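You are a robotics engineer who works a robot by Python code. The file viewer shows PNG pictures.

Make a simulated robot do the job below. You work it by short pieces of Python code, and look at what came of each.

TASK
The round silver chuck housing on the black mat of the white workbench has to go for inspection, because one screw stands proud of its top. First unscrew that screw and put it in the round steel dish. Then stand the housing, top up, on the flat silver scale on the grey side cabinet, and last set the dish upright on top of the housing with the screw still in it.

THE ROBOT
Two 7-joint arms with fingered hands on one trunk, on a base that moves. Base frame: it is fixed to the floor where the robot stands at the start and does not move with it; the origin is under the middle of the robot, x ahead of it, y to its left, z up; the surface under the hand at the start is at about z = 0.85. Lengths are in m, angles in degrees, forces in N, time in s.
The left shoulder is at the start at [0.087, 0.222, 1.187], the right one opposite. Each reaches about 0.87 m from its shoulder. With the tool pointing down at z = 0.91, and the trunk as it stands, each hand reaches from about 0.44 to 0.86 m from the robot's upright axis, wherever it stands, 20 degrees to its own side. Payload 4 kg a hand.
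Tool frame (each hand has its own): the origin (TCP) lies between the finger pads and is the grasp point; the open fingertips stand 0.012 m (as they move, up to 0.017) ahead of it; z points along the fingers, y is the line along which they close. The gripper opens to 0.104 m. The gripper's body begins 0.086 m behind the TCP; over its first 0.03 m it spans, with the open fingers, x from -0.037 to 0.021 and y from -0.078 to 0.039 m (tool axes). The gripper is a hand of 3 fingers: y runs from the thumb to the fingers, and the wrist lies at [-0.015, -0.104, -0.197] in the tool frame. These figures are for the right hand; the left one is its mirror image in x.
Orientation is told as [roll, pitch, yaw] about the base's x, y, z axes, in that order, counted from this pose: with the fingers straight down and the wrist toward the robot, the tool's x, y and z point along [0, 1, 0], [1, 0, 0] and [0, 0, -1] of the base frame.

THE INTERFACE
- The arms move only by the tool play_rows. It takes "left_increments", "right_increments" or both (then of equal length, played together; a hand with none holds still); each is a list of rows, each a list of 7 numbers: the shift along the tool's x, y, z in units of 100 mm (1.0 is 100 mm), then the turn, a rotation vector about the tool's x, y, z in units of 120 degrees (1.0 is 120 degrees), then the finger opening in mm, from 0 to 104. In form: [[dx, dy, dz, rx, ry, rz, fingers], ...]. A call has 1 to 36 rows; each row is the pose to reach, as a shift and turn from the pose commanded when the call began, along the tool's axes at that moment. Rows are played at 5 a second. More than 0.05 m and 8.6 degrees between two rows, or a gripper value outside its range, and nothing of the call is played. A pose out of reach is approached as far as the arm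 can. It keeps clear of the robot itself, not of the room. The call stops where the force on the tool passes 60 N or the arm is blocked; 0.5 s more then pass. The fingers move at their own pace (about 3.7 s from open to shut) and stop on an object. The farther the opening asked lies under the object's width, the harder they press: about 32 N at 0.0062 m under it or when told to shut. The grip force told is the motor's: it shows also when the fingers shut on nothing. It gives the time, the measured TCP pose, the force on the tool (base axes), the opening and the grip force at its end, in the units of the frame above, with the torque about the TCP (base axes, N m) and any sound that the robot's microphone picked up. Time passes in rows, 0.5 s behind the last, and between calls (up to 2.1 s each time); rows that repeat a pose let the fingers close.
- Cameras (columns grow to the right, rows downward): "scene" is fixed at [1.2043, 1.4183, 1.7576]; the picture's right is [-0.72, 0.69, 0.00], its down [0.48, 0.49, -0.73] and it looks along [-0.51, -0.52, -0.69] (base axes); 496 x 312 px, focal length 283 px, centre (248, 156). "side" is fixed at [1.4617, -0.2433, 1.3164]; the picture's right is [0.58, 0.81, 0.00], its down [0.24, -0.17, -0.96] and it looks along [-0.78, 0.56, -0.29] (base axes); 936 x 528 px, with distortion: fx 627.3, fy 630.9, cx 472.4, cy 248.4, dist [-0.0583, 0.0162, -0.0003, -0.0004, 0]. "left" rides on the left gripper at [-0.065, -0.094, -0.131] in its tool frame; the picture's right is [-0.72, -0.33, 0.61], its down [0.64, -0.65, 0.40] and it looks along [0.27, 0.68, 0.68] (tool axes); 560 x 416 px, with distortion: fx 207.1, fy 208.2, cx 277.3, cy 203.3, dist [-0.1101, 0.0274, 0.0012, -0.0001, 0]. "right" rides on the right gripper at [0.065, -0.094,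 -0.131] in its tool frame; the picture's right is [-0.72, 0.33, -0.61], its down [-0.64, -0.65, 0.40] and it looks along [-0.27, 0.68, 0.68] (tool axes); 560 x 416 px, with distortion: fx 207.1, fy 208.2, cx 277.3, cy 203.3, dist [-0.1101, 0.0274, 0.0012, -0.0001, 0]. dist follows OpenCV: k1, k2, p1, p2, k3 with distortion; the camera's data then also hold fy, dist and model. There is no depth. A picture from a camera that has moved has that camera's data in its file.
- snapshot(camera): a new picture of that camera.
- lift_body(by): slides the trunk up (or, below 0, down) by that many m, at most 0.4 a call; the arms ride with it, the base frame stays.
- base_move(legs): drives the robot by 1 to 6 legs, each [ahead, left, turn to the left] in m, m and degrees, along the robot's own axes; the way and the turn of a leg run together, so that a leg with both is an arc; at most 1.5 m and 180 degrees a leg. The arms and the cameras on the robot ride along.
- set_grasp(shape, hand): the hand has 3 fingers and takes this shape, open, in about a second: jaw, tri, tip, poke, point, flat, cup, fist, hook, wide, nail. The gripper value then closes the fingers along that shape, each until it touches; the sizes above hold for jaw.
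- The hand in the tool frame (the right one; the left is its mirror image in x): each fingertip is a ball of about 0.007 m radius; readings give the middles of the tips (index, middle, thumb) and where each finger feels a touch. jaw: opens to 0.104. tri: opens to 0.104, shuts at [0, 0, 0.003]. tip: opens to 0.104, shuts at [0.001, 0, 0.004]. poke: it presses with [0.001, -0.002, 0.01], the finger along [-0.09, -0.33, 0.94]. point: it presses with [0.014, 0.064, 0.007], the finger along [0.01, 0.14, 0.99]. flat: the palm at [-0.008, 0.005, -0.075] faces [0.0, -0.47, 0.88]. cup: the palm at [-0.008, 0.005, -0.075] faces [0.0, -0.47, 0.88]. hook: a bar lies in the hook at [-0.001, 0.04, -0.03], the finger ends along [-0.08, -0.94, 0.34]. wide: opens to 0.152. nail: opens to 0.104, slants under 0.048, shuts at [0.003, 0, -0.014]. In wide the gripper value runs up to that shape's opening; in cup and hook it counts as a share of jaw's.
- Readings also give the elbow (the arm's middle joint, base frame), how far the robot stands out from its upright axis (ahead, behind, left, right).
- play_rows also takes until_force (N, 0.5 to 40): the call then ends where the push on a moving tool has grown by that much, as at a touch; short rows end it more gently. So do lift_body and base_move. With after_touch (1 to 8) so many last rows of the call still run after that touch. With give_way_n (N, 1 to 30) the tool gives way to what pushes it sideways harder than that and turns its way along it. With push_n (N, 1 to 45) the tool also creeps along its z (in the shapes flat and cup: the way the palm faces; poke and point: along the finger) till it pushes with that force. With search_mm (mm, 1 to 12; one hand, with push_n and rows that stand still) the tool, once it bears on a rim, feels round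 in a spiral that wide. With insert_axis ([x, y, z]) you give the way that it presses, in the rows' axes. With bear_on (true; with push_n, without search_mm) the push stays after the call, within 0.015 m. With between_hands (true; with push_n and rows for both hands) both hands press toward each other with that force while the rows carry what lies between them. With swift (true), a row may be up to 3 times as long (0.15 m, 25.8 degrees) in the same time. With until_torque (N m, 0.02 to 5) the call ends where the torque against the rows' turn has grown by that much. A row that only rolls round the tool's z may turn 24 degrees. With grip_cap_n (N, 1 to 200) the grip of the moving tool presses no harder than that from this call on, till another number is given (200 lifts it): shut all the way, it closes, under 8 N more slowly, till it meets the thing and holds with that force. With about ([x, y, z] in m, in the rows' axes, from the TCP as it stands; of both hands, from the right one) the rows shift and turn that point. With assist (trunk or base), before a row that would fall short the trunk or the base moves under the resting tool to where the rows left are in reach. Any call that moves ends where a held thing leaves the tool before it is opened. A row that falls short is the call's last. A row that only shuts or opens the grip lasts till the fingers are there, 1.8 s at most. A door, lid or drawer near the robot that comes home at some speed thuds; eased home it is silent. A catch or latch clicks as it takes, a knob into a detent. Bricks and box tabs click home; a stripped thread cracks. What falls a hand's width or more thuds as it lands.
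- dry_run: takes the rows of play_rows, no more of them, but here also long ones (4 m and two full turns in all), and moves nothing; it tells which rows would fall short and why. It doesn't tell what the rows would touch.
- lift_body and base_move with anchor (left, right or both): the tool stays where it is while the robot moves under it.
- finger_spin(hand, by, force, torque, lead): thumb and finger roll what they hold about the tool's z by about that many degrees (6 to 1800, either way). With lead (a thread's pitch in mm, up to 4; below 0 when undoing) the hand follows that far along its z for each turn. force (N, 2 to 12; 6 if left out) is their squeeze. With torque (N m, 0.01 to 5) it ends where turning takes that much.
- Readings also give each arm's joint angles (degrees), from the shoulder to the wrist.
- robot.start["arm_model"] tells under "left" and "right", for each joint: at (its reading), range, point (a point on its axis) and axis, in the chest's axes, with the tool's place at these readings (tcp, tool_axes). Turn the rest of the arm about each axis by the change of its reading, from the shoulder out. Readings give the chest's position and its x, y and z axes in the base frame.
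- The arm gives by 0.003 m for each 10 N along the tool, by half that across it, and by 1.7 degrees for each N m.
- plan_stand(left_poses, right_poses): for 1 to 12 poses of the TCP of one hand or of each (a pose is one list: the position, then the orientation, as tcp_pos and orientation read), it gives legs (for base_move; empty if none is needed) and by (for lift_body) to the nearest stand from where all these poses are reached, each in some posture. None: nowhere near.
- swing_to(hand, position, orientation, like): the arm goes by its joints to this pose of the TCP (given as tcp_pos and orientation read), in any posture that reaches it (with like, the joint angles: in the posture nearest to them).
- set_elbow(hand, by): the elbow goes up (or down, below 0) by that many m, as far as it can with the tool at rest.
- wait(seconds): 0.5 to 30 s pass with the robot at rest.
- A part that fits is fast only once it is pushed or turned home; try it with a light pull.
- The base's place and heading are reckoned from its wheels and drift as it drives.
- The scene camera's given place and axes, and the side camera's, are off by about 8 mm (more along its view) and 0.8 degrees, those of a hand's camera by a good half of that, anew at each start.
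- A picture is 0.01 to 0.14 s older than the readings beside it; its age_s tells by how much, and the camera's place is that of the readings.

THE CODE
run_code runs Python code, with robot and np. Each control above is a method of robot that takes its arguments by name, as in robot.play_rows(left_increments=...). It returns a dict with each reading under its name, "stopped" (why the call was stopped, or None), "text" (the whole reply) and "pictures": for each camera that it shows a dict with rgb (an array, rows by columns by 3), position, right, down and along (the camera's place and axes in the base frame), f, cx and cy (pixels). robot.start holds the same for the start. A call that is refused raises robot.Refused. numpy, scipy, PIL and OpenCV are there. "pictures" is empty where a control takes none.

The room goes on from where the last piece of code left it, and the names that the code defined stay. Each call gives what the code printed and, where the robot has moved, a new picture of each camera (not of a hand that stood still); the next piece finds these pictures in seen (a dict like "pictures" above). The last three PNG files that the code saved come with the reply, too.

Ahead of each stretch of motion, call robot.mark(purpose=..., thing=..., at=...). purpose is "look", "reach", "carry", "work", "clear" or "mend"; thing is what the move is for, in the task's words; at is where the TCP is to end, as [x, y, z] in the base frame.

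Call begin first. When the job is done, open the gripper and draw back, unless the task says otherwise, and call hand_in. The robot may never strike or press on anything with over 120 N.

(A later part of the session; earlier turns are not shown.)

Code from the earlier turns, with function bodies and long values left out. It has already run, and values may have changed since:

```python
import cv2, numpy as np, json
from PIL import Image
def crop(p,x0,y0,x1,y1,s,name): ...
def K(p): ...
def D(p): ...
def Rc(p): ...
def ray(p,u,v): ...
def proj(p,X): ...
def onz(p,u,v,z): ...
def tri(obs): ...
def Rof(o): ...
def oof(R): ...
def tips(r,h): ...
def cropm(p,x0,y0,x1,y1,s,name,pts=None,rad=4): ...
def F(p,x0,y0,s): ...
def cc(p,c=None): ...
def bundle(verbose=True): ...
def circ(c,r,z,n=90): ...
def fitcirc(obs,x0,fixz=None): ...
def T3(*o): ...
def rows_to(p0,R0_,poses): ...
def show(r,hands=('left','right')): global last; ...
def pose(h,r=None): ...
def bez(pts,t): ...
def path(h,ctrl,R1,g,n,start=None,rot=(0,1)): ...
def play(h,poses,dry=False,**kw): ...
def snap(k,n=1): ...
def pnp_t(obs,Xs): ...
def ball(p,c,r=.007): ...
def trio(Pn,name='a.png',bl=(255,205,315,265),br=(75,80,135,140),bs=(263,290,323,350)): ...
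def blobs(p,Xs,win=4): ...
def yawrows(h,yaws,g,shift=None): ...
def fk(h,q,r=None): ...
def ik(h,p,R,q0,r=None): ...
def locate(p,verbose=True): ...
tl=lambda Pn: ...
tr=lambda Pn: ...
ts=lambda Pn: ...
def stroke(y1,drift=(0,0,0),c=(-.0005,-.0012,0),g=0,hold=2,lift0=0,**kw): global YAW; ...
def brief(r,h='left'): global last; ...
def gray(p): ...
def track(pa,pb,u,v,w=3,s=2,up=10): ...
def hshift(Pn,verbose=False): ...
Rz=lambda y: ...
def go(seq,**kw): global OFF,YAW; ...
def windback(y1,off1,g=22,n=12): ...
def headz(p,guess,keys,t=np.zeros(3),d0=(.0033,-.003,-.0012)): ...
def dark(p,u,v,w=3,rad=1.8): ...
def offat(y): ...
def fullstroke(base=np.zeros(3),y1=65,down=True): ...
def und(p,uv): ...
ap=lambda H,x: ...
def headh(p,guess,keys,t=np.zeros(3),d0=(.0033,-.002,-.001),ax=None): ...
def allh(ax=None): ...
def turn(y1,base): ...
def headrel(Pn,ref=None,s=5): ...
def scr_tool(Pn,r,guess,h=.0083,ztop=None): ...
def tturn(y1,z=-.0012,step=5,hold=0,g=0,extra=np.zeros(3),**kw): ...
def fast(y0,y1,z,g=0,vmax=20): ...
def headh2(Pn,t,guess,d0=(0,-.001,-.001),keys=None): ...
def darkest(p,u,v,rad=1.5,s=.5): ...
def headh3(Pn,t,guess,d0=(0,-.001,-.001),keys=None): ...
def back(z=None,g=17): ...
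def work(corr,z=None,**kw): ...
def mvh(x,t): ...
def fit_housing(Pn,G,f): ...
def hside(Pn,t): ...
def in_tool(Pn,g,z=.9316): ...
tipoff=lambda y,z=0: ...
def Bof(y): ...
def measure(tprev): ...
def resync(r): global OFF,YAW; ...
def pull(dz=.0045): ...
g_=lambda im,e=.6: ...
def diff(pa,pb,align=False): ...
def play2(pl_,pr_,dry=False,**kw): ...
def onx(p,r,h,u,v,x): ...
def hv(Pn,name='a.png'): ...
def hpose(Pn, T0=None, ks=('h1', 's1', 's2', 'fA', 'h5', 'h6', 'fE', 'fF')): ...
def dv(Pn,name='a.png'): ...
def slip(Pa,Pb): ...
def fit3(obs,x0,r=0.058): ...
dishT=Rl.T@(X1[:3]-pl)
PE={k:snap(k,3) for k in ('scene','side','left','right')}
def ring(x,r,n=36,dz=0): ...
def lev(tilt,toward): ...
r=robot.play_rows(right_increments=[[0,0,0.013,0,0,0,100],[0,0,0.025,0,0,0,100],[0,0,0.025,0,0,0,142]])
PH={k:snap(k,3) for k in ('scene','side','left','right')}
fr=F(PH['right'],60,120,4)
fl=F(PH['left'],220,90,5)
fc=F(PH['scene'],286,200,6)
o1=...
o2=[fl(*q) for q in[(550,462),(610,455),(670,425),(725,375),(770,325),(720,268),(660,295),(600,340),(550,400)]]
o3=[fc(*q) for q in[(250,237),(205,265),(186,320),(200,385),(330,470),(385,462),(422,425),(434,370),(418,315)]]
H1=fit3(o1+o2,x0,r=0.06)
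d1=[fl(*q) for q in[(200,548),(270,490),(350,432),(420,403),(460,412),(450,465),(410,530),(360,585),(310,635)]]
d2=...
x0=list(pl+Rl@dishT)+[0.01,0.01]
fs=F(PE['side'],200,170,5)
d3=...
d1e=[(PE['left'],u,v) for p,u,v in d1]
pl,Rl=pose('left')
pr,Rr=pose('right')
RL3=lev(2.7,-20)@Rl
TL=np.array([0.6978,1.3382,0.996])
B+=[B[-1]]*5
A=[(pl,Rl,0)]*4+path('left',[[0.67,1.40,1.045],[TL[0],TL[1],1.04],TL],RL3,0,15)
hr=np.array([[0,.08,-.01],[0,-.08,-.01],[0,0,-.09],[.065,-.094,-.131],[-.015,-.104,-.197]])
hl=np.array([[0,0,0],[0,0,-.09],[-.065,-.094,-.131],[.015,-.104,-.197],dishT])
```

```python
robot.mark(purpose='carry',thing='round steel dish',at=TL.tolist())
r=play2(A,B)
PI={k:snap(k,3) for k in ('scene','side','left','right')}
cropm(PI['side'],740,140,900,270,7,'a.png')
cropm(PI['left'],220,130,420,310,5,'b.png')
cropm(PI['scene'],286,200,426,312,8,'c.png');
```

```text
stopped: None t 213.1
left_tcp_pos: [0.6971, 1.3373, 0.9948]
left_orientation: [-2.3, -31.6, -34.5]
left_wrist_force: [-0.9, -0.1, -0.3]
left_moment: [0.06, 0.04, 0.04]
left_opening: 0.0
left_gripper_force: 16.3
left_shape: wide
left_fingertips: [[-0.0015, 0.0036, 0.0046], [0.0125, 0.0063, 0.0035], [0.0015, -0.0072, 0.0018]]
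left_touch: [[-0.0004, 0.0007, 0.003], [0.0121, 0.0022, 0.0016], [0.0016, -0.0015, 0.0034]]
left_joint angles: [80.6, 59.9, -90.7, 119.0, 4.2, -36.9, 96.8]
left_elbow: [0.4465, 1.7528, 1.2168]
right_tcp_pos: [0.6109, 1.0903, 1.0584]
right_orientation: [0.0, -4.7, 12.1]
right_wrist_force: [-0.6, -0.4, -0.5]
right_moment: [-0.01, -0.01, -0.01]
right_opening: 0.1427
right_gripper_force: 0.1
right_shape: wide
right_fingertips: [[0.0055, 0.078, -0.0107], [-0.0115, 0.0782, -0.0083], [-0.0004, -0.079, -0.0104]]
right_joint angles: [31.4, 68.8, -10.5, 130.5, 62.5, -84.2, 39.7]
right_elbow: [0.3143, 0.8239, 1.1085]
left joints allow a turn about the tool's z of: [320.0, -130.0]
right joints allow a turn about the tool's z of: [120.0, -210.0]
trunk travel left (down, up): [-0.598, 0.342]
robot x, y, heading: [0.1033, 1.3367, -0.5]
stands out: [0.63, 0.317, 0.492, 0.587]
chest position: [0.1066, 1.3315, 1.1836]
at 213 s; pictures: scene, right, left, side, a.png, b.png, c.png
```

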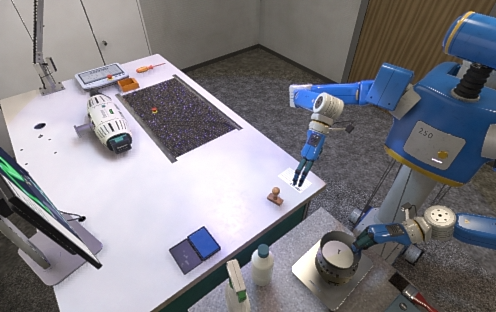

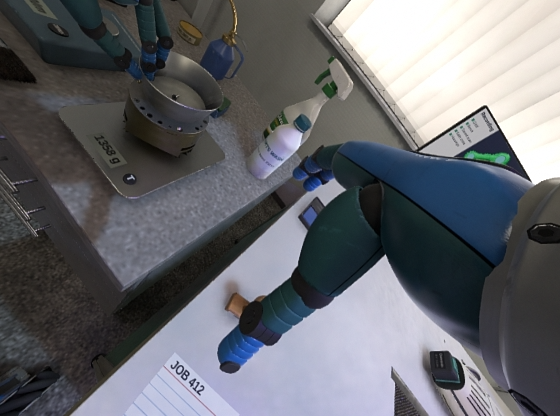

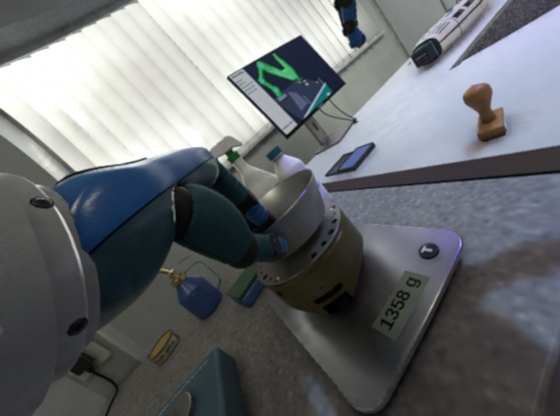

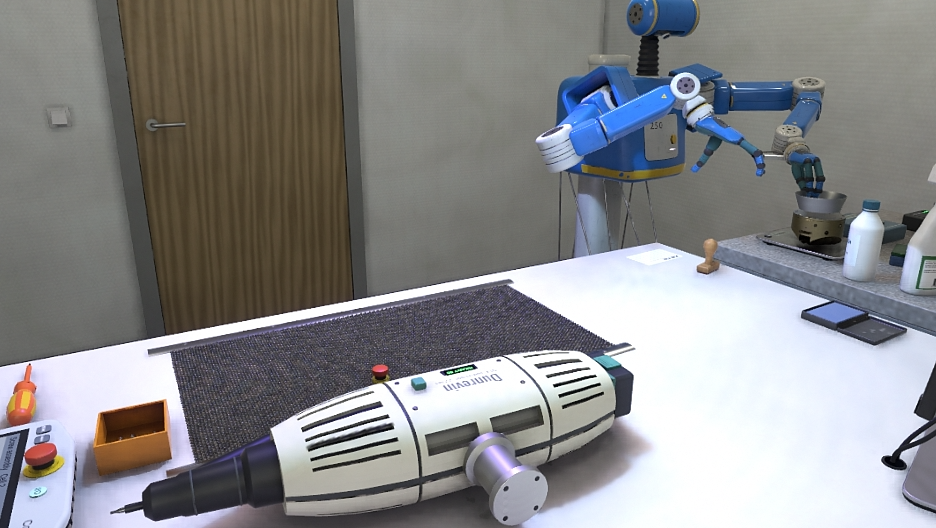

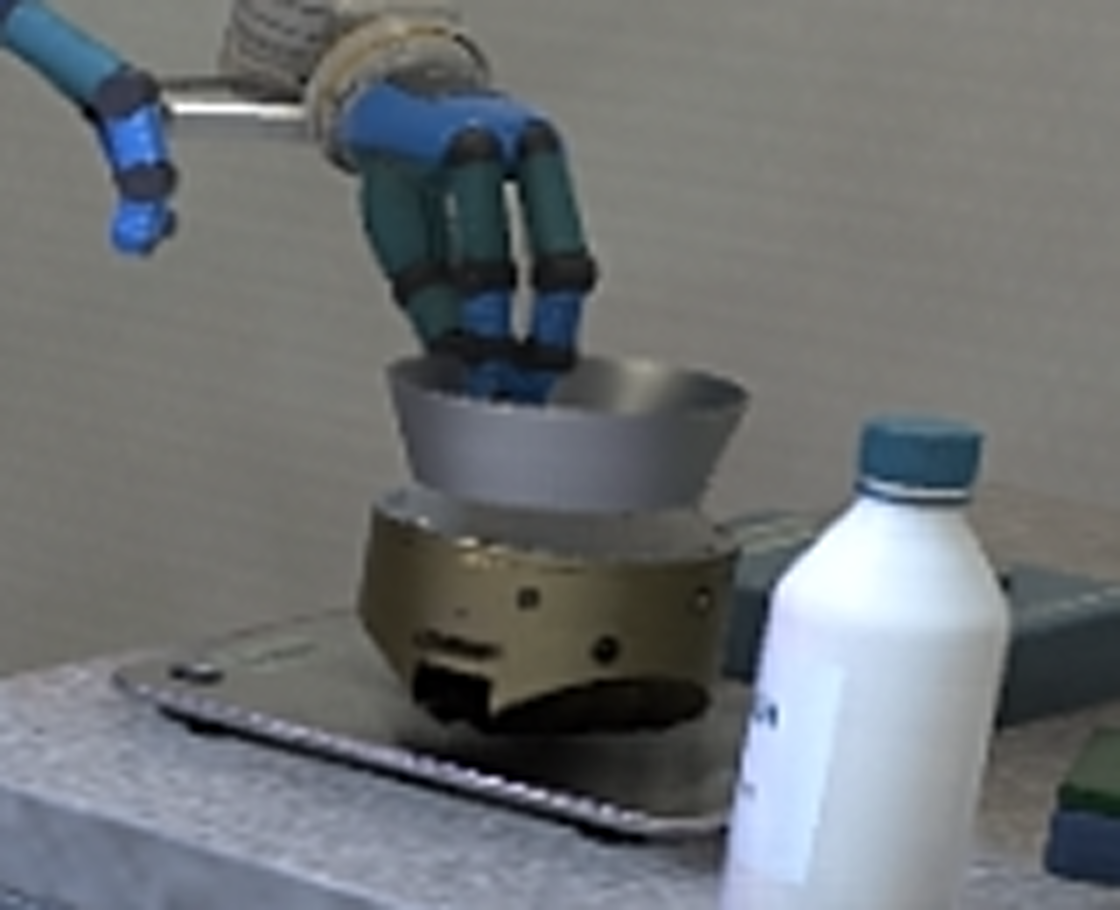

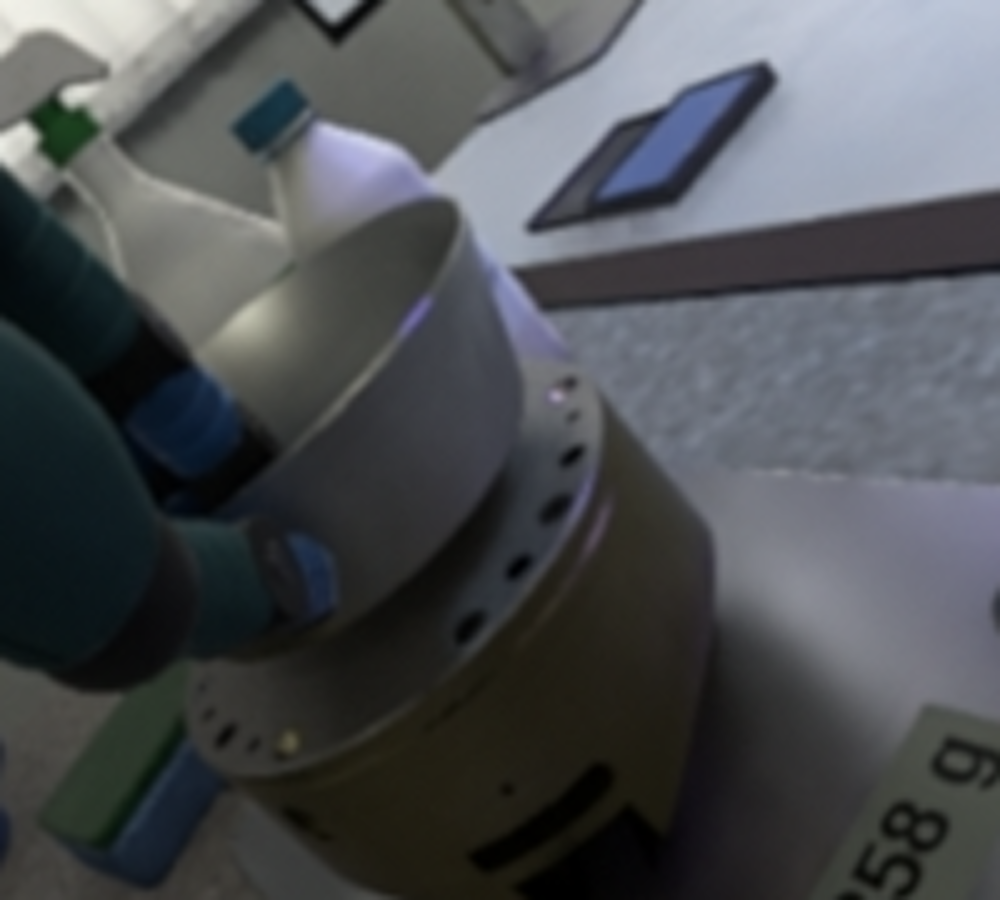

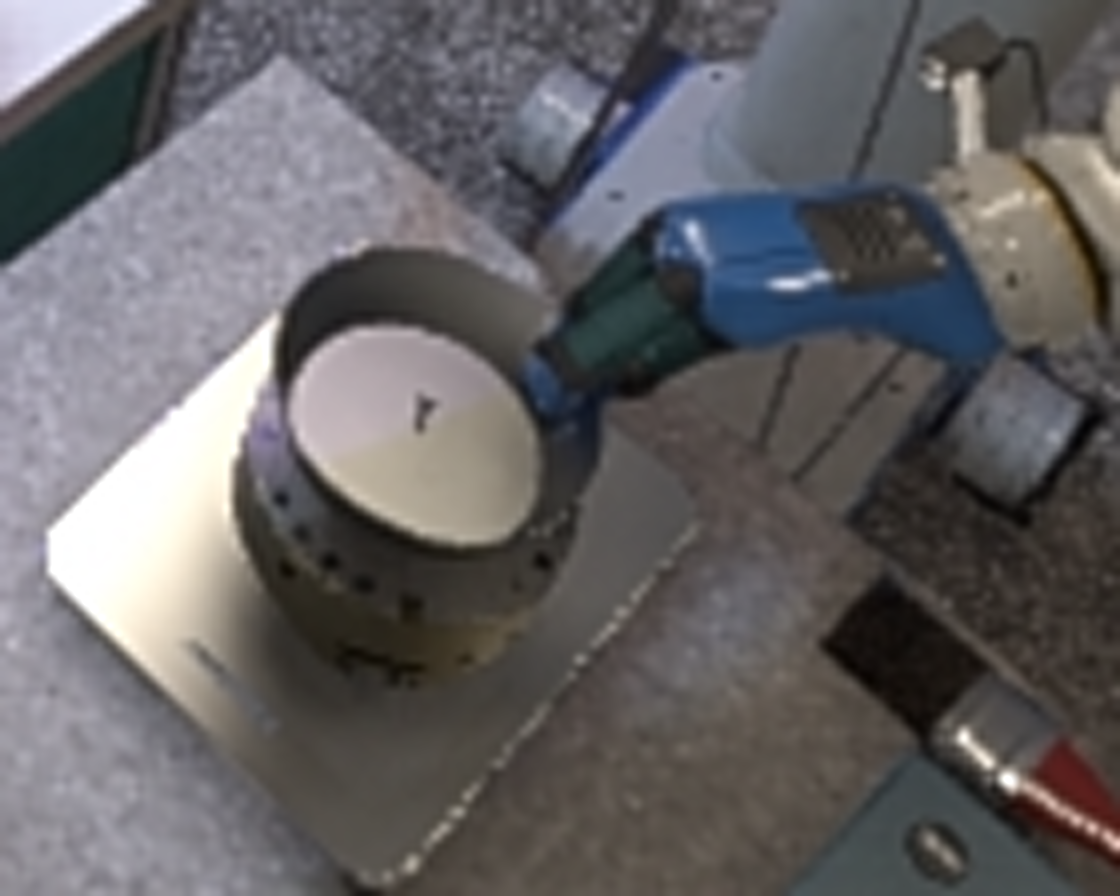

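```python
fs=F(PI['side'],740,140,7); fl=F(PI['left'],220,130,5); fc=F(PI['scene'],286,200,8)
ds=[fs(*q) for q in[(387,372),(420,356),(600,357),(690,371),(749,397),(700,411),(620,411),(540,405),(440,391)]]
dc=[fc(*q) for q in[(273,360),(290,300),(340,258),(410,247),(490,268),(545,305),(600,425),(585,485),(545,527),(480,548),(400,535),(325,487),(285,425)]]
hs=[fs(*q) for q in[(372,507),(400,488),(420,530),(500,547),(600,559),(690,559),(738,547)]]
hc=[(PI['scene'],u,v) for p,u,v in o3]
Dd=fit3(ds+dc,[.741,1.318,1.005,.01,.01]); Hh=fit3(hs+hc,[.741,1.318,.957,.01,.01],r=.06)
print('dish-housing',(Dd-Hh)[:3].round(4))
hl_=[fl(*q) for q in[(560,358),(598,395),(597,470),(560,555),(490,640),(400,715),(310,762),(240,778),(195,745),(188,690)]]
dl=[fl(*q) for q in[(200,348),(270,287),(350,232),(430,198),(461,215),(448,270),(410,330),(350,400),(280,460)]]
print(fitcirc(hl_,[.741,1.307,.06,.957],0.957)); print(fitcirc(dl,[.741,1.307,.06,.957],0.957+(Dd-Hh)[2]))
cropm(PI['right'],100,20,250,180,6,'a.png');
```

```text
centre [0.74   1.3144 1.0061] tilt 1.3 towards 139.0 res [ 0.6 -0.   0.4  0.3 -0.6 -0.3 -0.3 -0.2  0.1 -0.4 -0.5 -0.4 -0.3  0.
  0.3 -0.3 -0.5 -0.3  0.2  0.5  0.6  0.1]
centre [0.7402 1.3181 0.9558] tilt 1.2 towards 92.0 res [ 0.1 -0.   0.1  0.   0.1 -0.1 -0.4  0.4  0.5  0.1  0.4  0.4  0.6  0.1
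  0.1  0.3]
dish-housing [-0.0002 -0.0037  0.0503]
(array([0.7436, 1.3083, 0.0602, 0.957 ]), array([ 0.3, -0.7, -0.2,  0.9,  0.2, -0.4, -0.6,  0.6, -0.3,  0.1]))
(array([0.7423, 1.3124, 0.0647, 0.957 ]), array([ 1.1,  0.8, -1.9, -1.5,  0.1,  2. ,  2.3,  1. , -4. ]))
at 213 s; pictures: a.png
```

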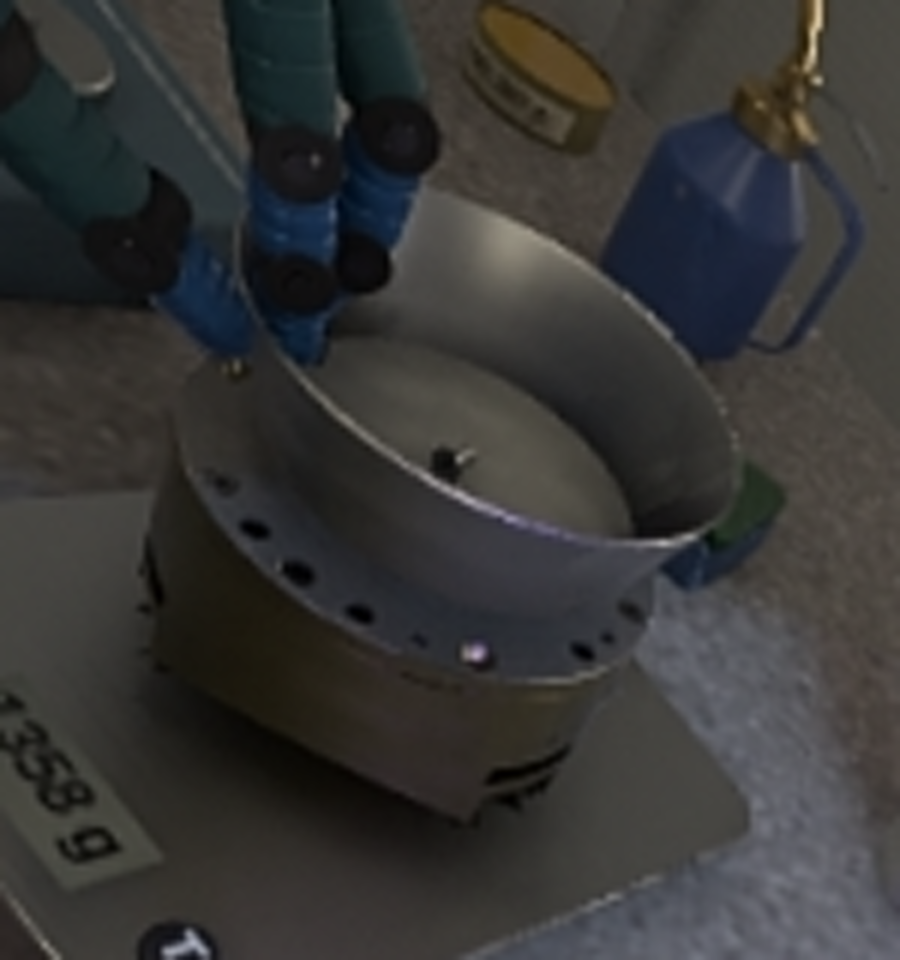

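```python
pl,Rl=pose('left')
e=pl+[0.0005,0.0022,0]
A=[(np.array([*(pl[:2]+(e-pl)[:2]*min(1,(i+1)/3)),pl[2]-d]),Rl,0) for i,d in enumerate([0.003,0.007,0.0105,0.013,0.0148,0.0162,0.0175,0.0185])]
robot.mark(purpose='carry',thing='round steel dish',at=[float(e[0]),float(e[1]),0.978])
r=play('left',A,until_force=2.5)
PJ={k:snap(k,3) for k in ('scene','side','left','right')}
cropm(PJ['side'],740,140,900,270,7,'a.png')
cropm(PJ['left'],220,130,480,400,4,'b.png')
cropm(PJ['right'],80,20,250,200,6,'c.png');
```

```text
stopped: stopped in row 6 (left hand): the force on the tool changed by as much as was asked; the commanded pose now lies on the row's line, as far along as the tool got t 214.9
left_tcp_pos: [0.6985, 1.3386, 0.9827]
left_orientation: [-2.3, -31.6, -34.5]
left_wrist_force: [0.4, -0.3, -0.5]
left_moment: [0.05, 0.02, -0.02]
left_opening: 0.0
left_gripper_force: 15.8
left_shape: wide
left_fingertips: [[-0.0016, 0.0059, 0.0037], [0.0125, 0.0063, 0.0035], [0.0015, -0.0072, 0.0018]]
left_touch: [[-0.0007, 0.0004, 0.0029], [0.0123, 0.0019, 0.0021], [0.0018, -0.0015, 0.0032]]
left_joint angles: [78.5, 59.3, -90.1, 118.1, 2.4, -36.7, 96.9]
left_elbow: [0.4486, 1.7499, 1.2094]
left joints allow a turn about the tool's z of: [320.0, -130.0]
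trunk travel left (down, up): [-0.599, 0.341]
robot x, y, heading: [0.1033, 1.3367, -0.5]
stands out: [0.631, 0.317, 0.492, 0.587]
chest position: [0.1065, 1.3315, 1.1836]
stopped in row 6 (left hand): the force on the tool changed by as much as was asked; the commanded pose now lies on the row's line, as far along as the tool got
at 215 s; pictures: scene, left, side, a.png, b.png, c.png
```

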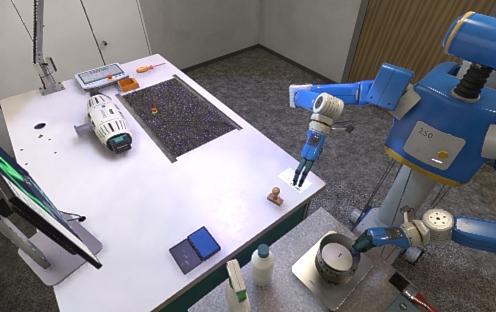

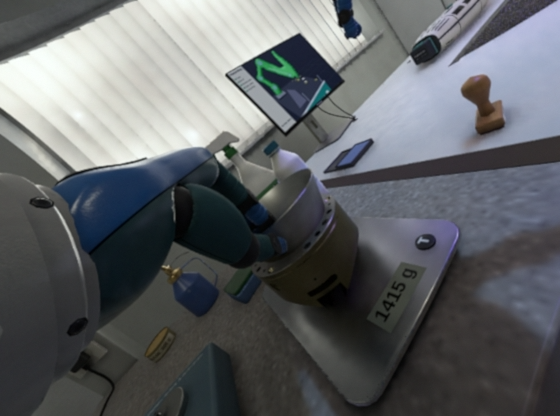

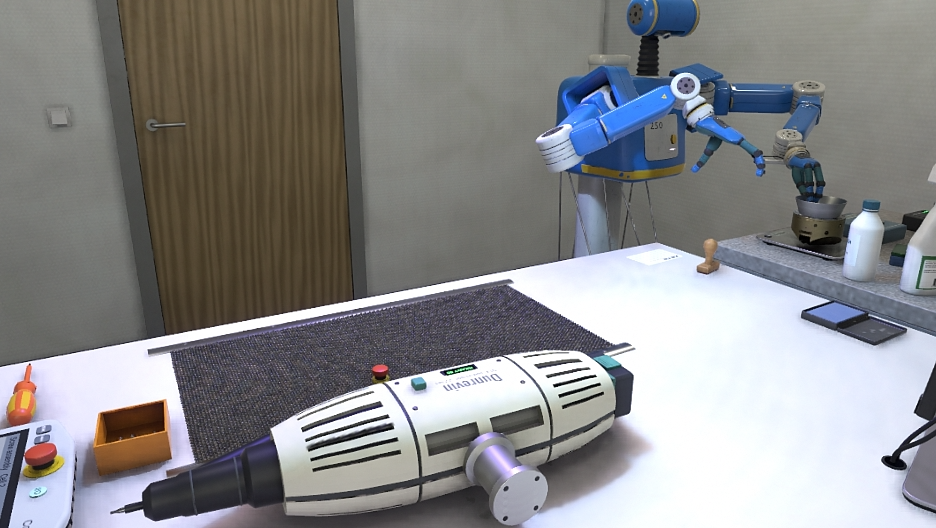

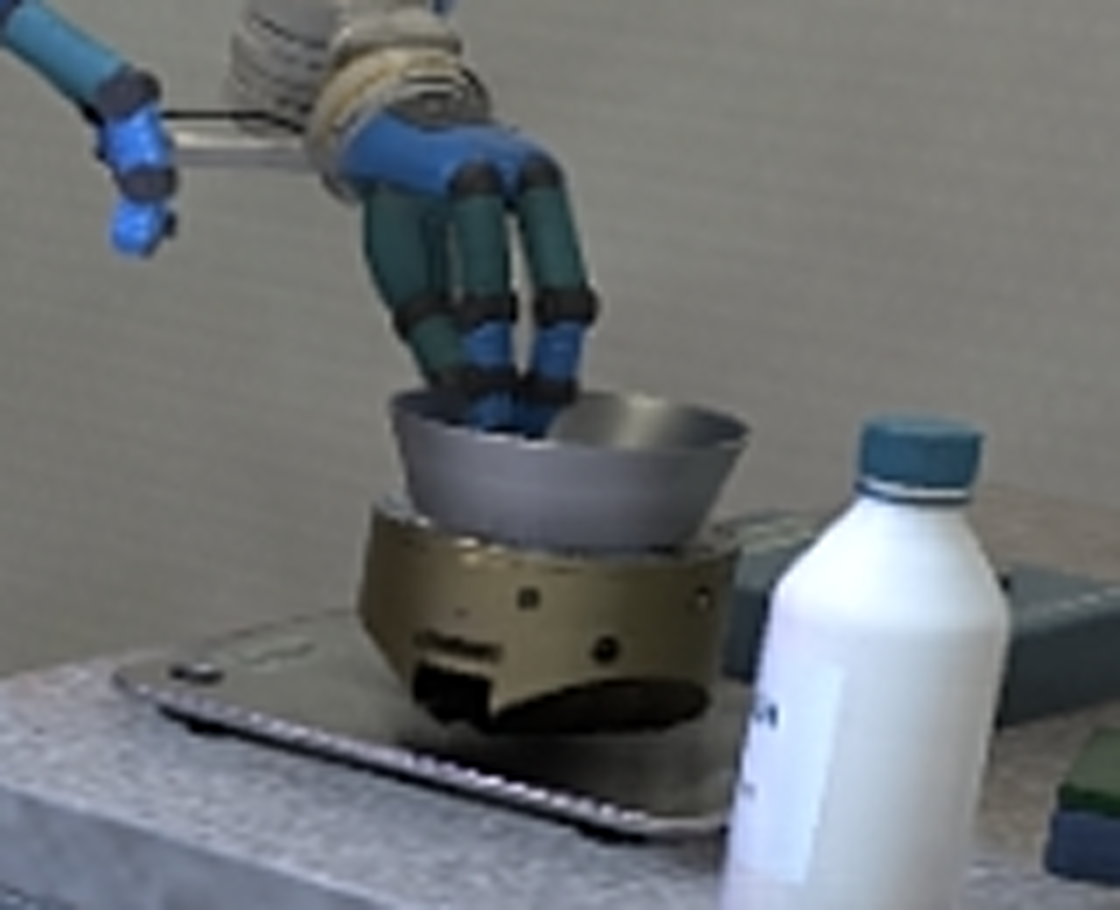

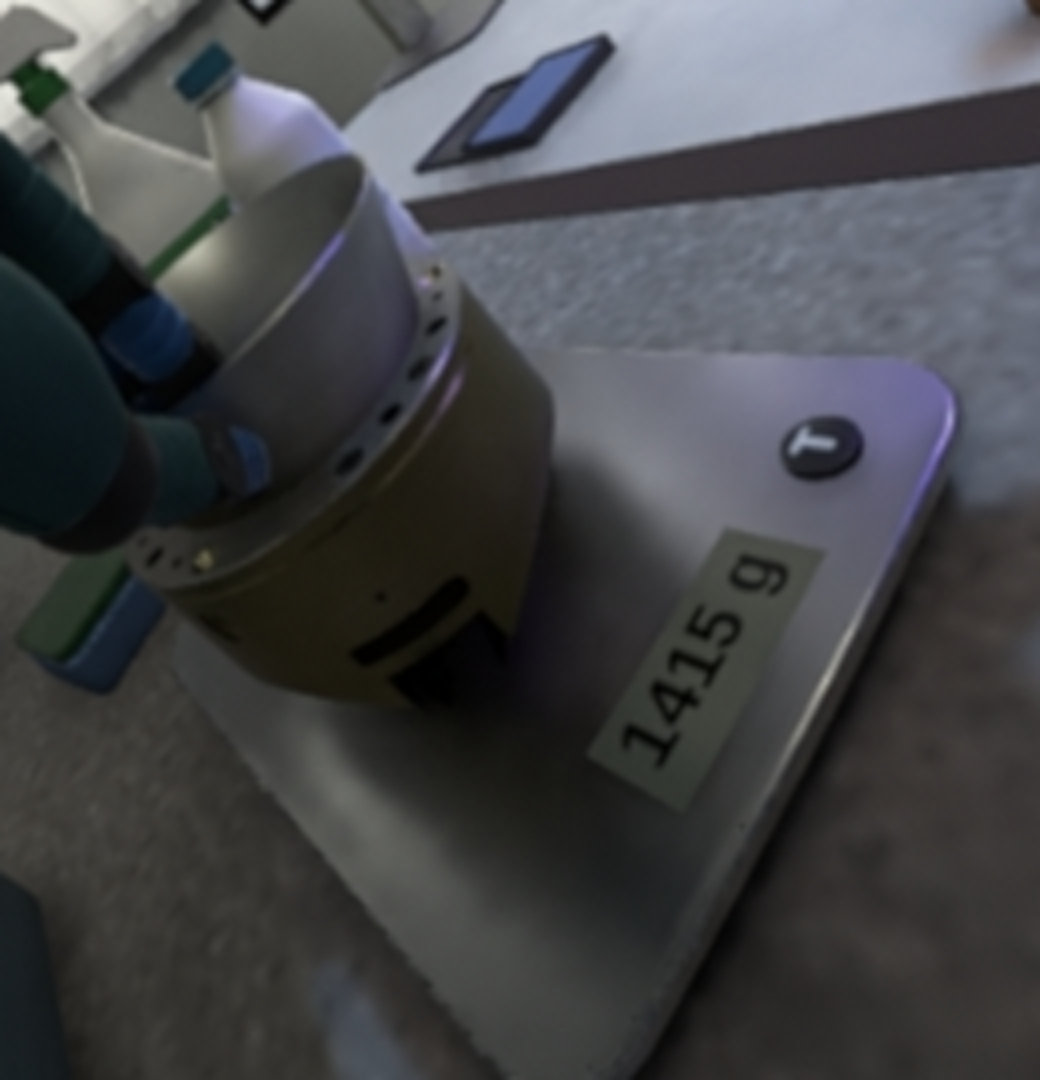

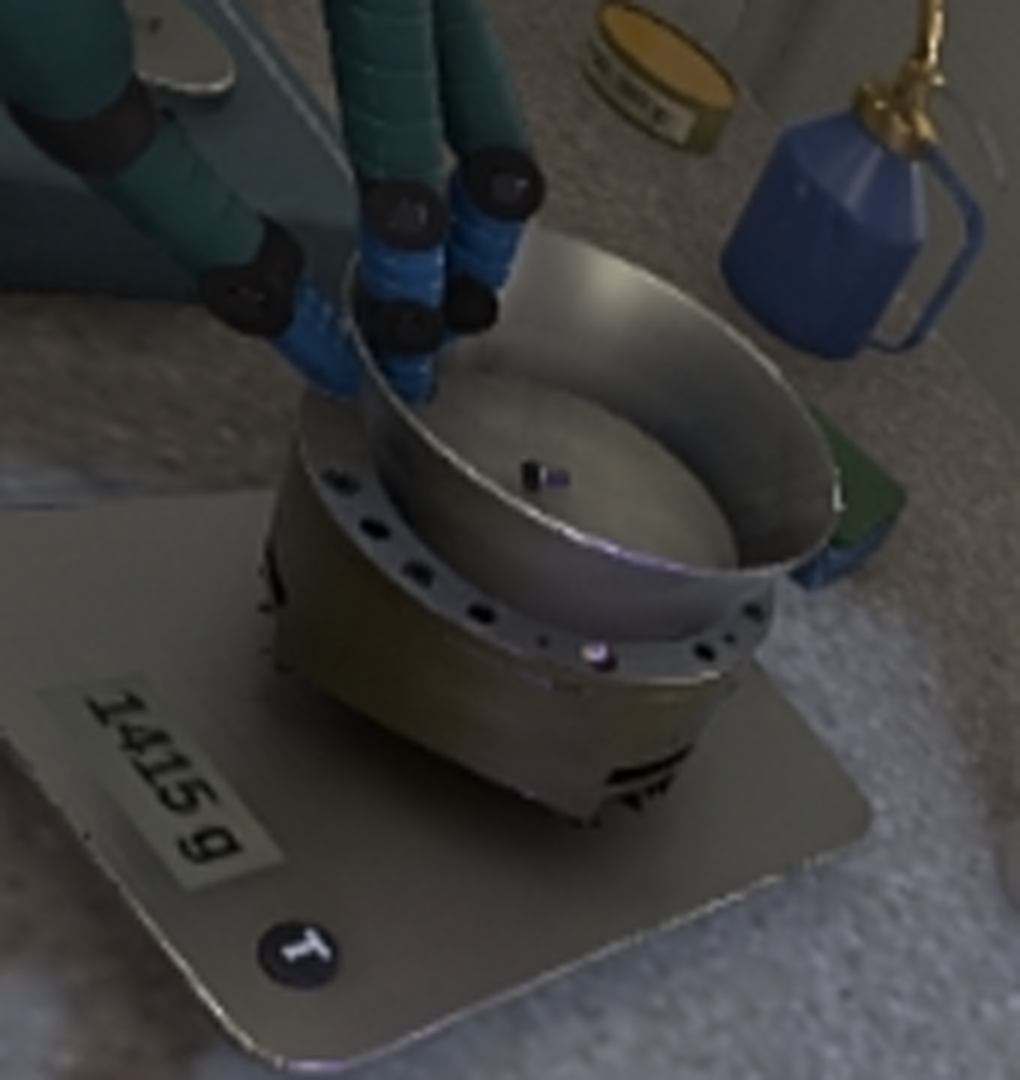

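```python
pl,Rl=pose('left'); E=[0.60,1.50,1.08]
robot.mark(purpose='clear',thing='round steel dish',at=E)
r=robot.play_rows(left_increments=[[0,0,0,0,0,0,30]]); brief(r,'left')
if not r.get('left_touch') and r['left_opening']>0.02:
    pl,Rl=pose('left'); u=np.array([-np.cos(np.radians(-34.5))*np.sin(np.radians(22)),-np.sin(np.radians(-34.5))*np.sin(np.radians(22)),np.cos(np.radians(22))])
    r=play('left',path('left',[pl+0.07*u,pl+0.10*u,E],None,30,11))
PK={k:snap(k,3) for k in ('scene','side','left','right')}
cropm(PK['side'],740,140,900,270,7,'a.png')
cropm(PK['scene'],266,200,426,312,7,'b.png')
cropm(PK['right'],80,20,250,200,6,'c.png');
```

```text
t 216.3 stopped None 
  tcp_pos: [0.6976, 1.3379, 0.9823] 
  orientation: [-2.4, -31.8, -34.5] 
  wrist_force: [-0.4, -0.4, 0.2] 
  mean force: [0.24, -0.06, 0.19] 
  moment: [-0.01, 0.0, -0.02] 
  opening: 0.0316 
  gripper_force: 0.2 
  fingertips: [[-0.006, 0.0221, 0.0036], [0.0112, 0.022, 0.0041], [0.0014, -0.023, 0.0029]] 
  touch: None
stopped: None t 219.1
left_tcp_pos: [0.602, 1.5022, 1.0802]
left_orientation: [-2.4, -31.8, -34.5]
left_wrist_force: [0.4, -0.2, -0.1]
left_moment: [0.0, 0.02, 0.0]
left_opening: 0.0316
left_gripper_force: 0.0
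left_shape: wide
left_fingertips: [[-0.006, 0.0221, 0.0036], [0.0112, 0.022, 0.0041], [0.0014, -0.023, 0.0029]]
left_joint angles: [85.9, 103.4, -92.9, 141.1, 17.9, -16.1, 84.6]
left_elbow: [0.2468, 1.8546, 1.289]
left joints allow a turn about the tool's z of: [10.0, -10.0]
trunk travel left (down, up): [-0.599, 0.341]
robot x, y, heading: [0.1032, 1.3367, -0.5]
stands out: [0.602, 0.317, 0.602, 0.586]
chest position: [0.1059, 1.3321, 1.1829]
at 219 s; pictures: scene, left, side, a.png, b.png, c.png
```

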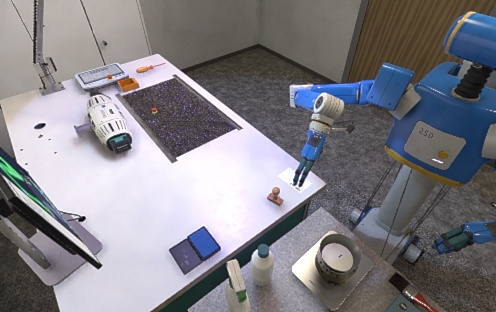

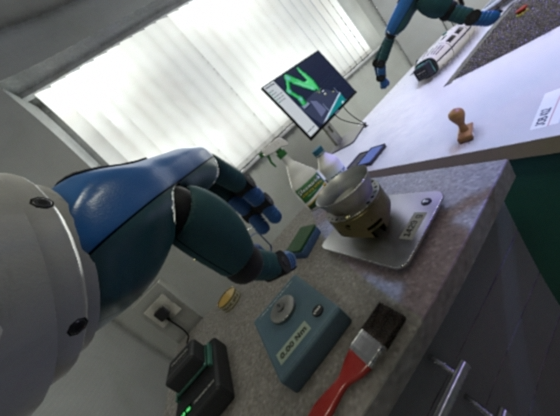

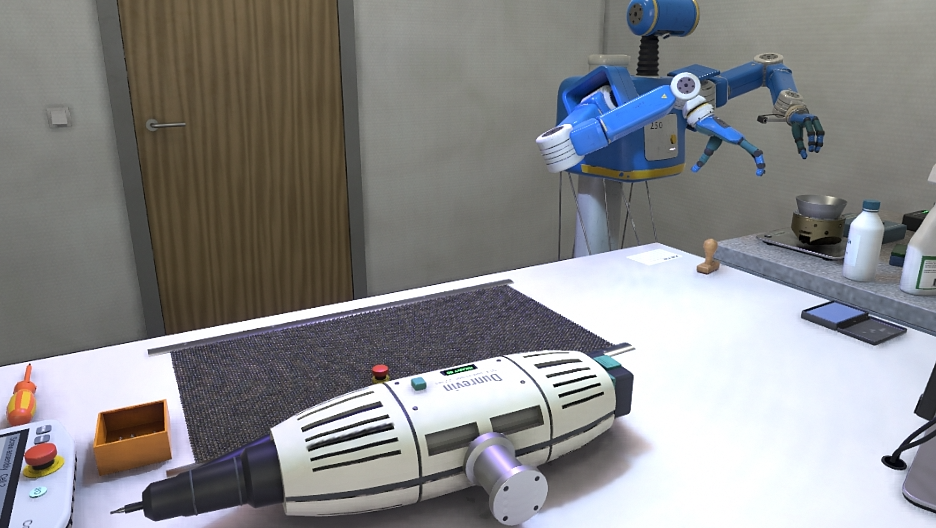

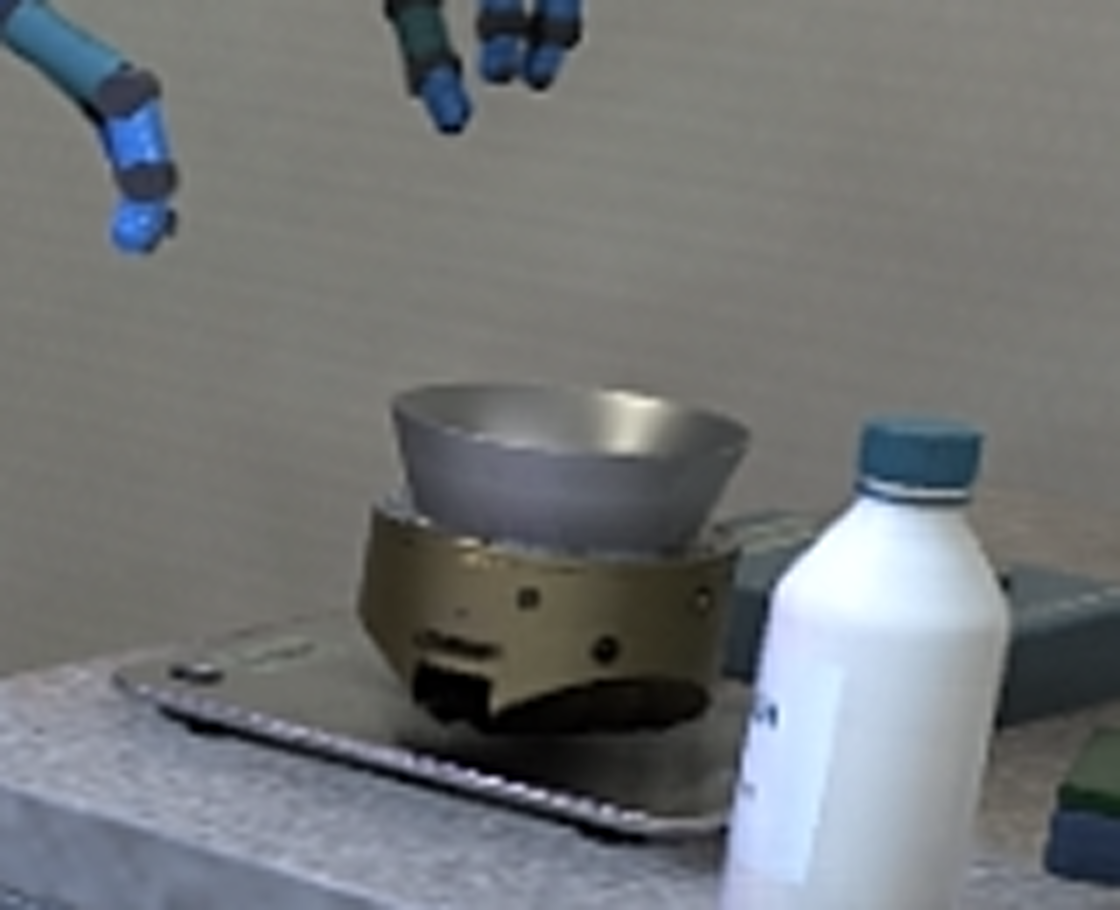

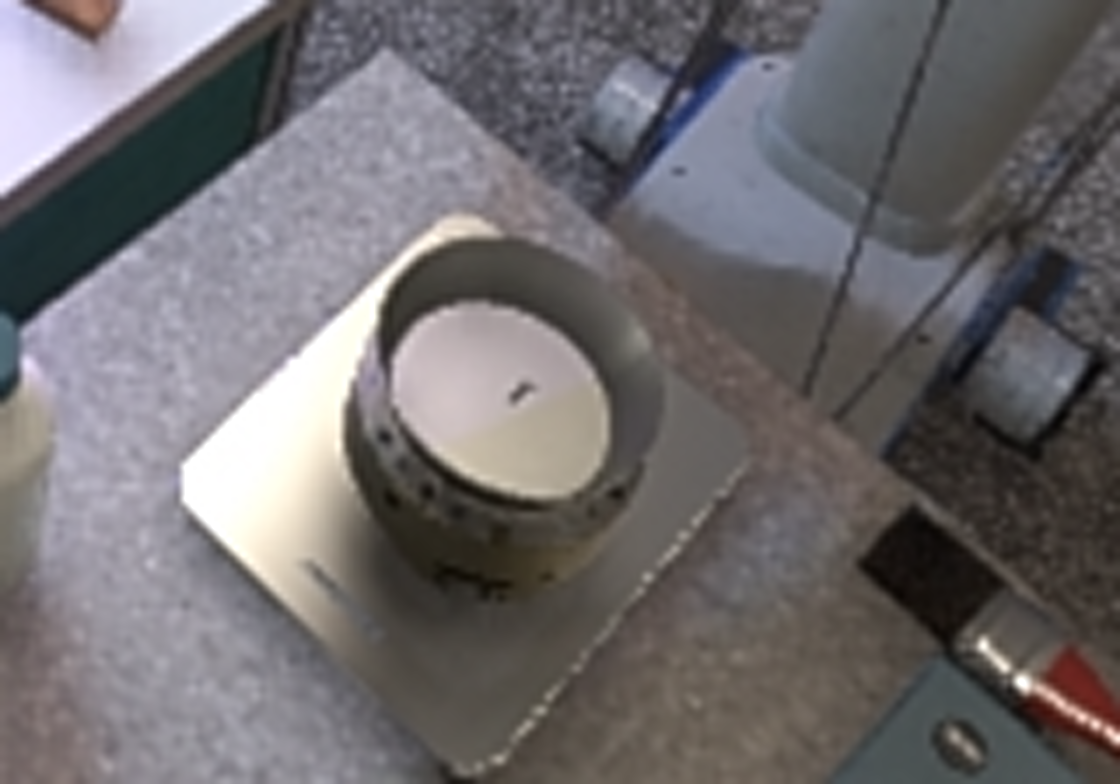

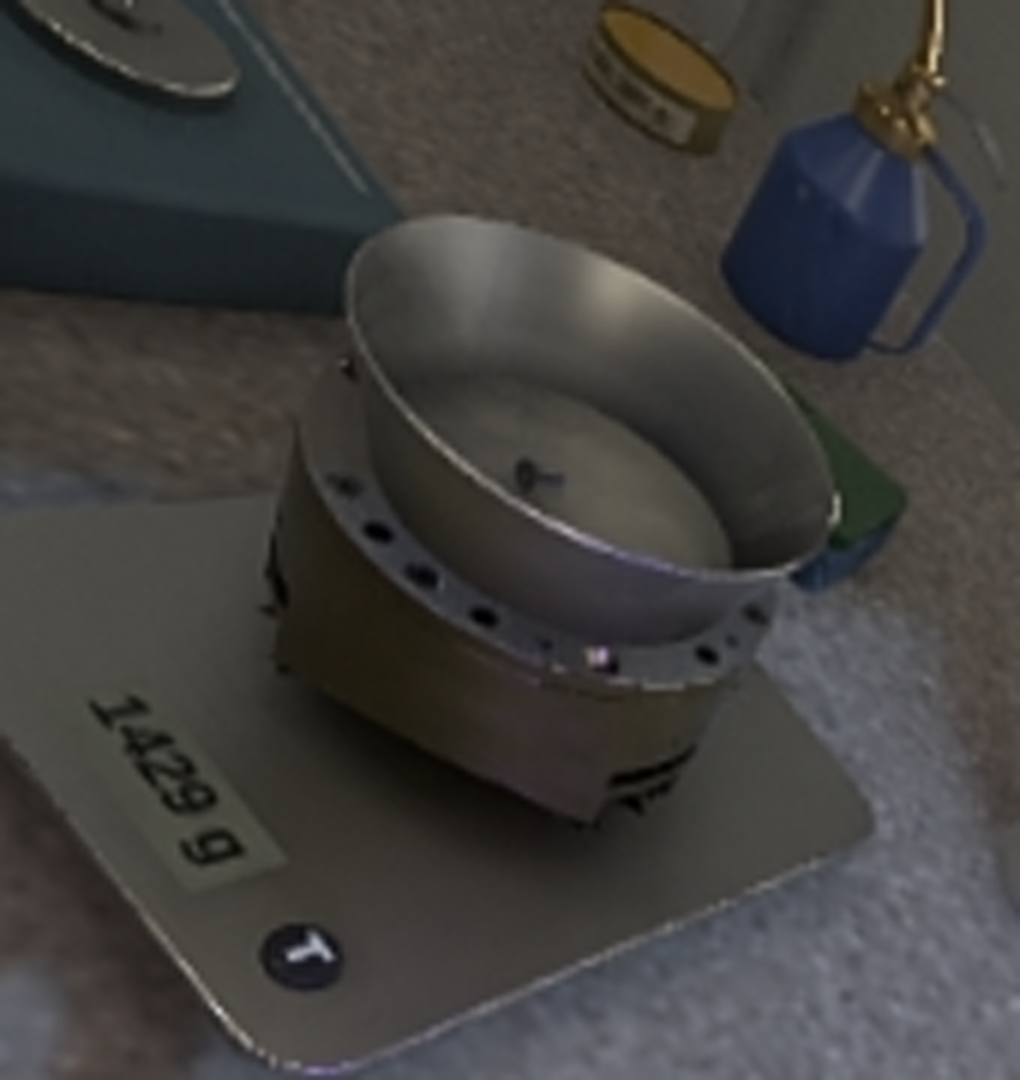

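```python
PL={k:snap(k,3) for k in ('scene','side','right')}
S=robot.start['pictures']; print(list(S))
Image.fromarray(np.vstack([S['side']['rgb'],PL['side']['rgb']])).save('a.png')
Image.fromarray(cv2.resize(np.vstack([S['scene']['rgb'],PL['scene']['rgb']]),None,fx=2,fy=2,interpolation=cv2.INTER_CUBIC)).save('b.png')
cropm(PL['right'],80,20,250,200,6,'c.png');
```

```text
['scene', 'right', 'left', 'side']
at 219 s; pictures: a.png, b.png, c.png
```

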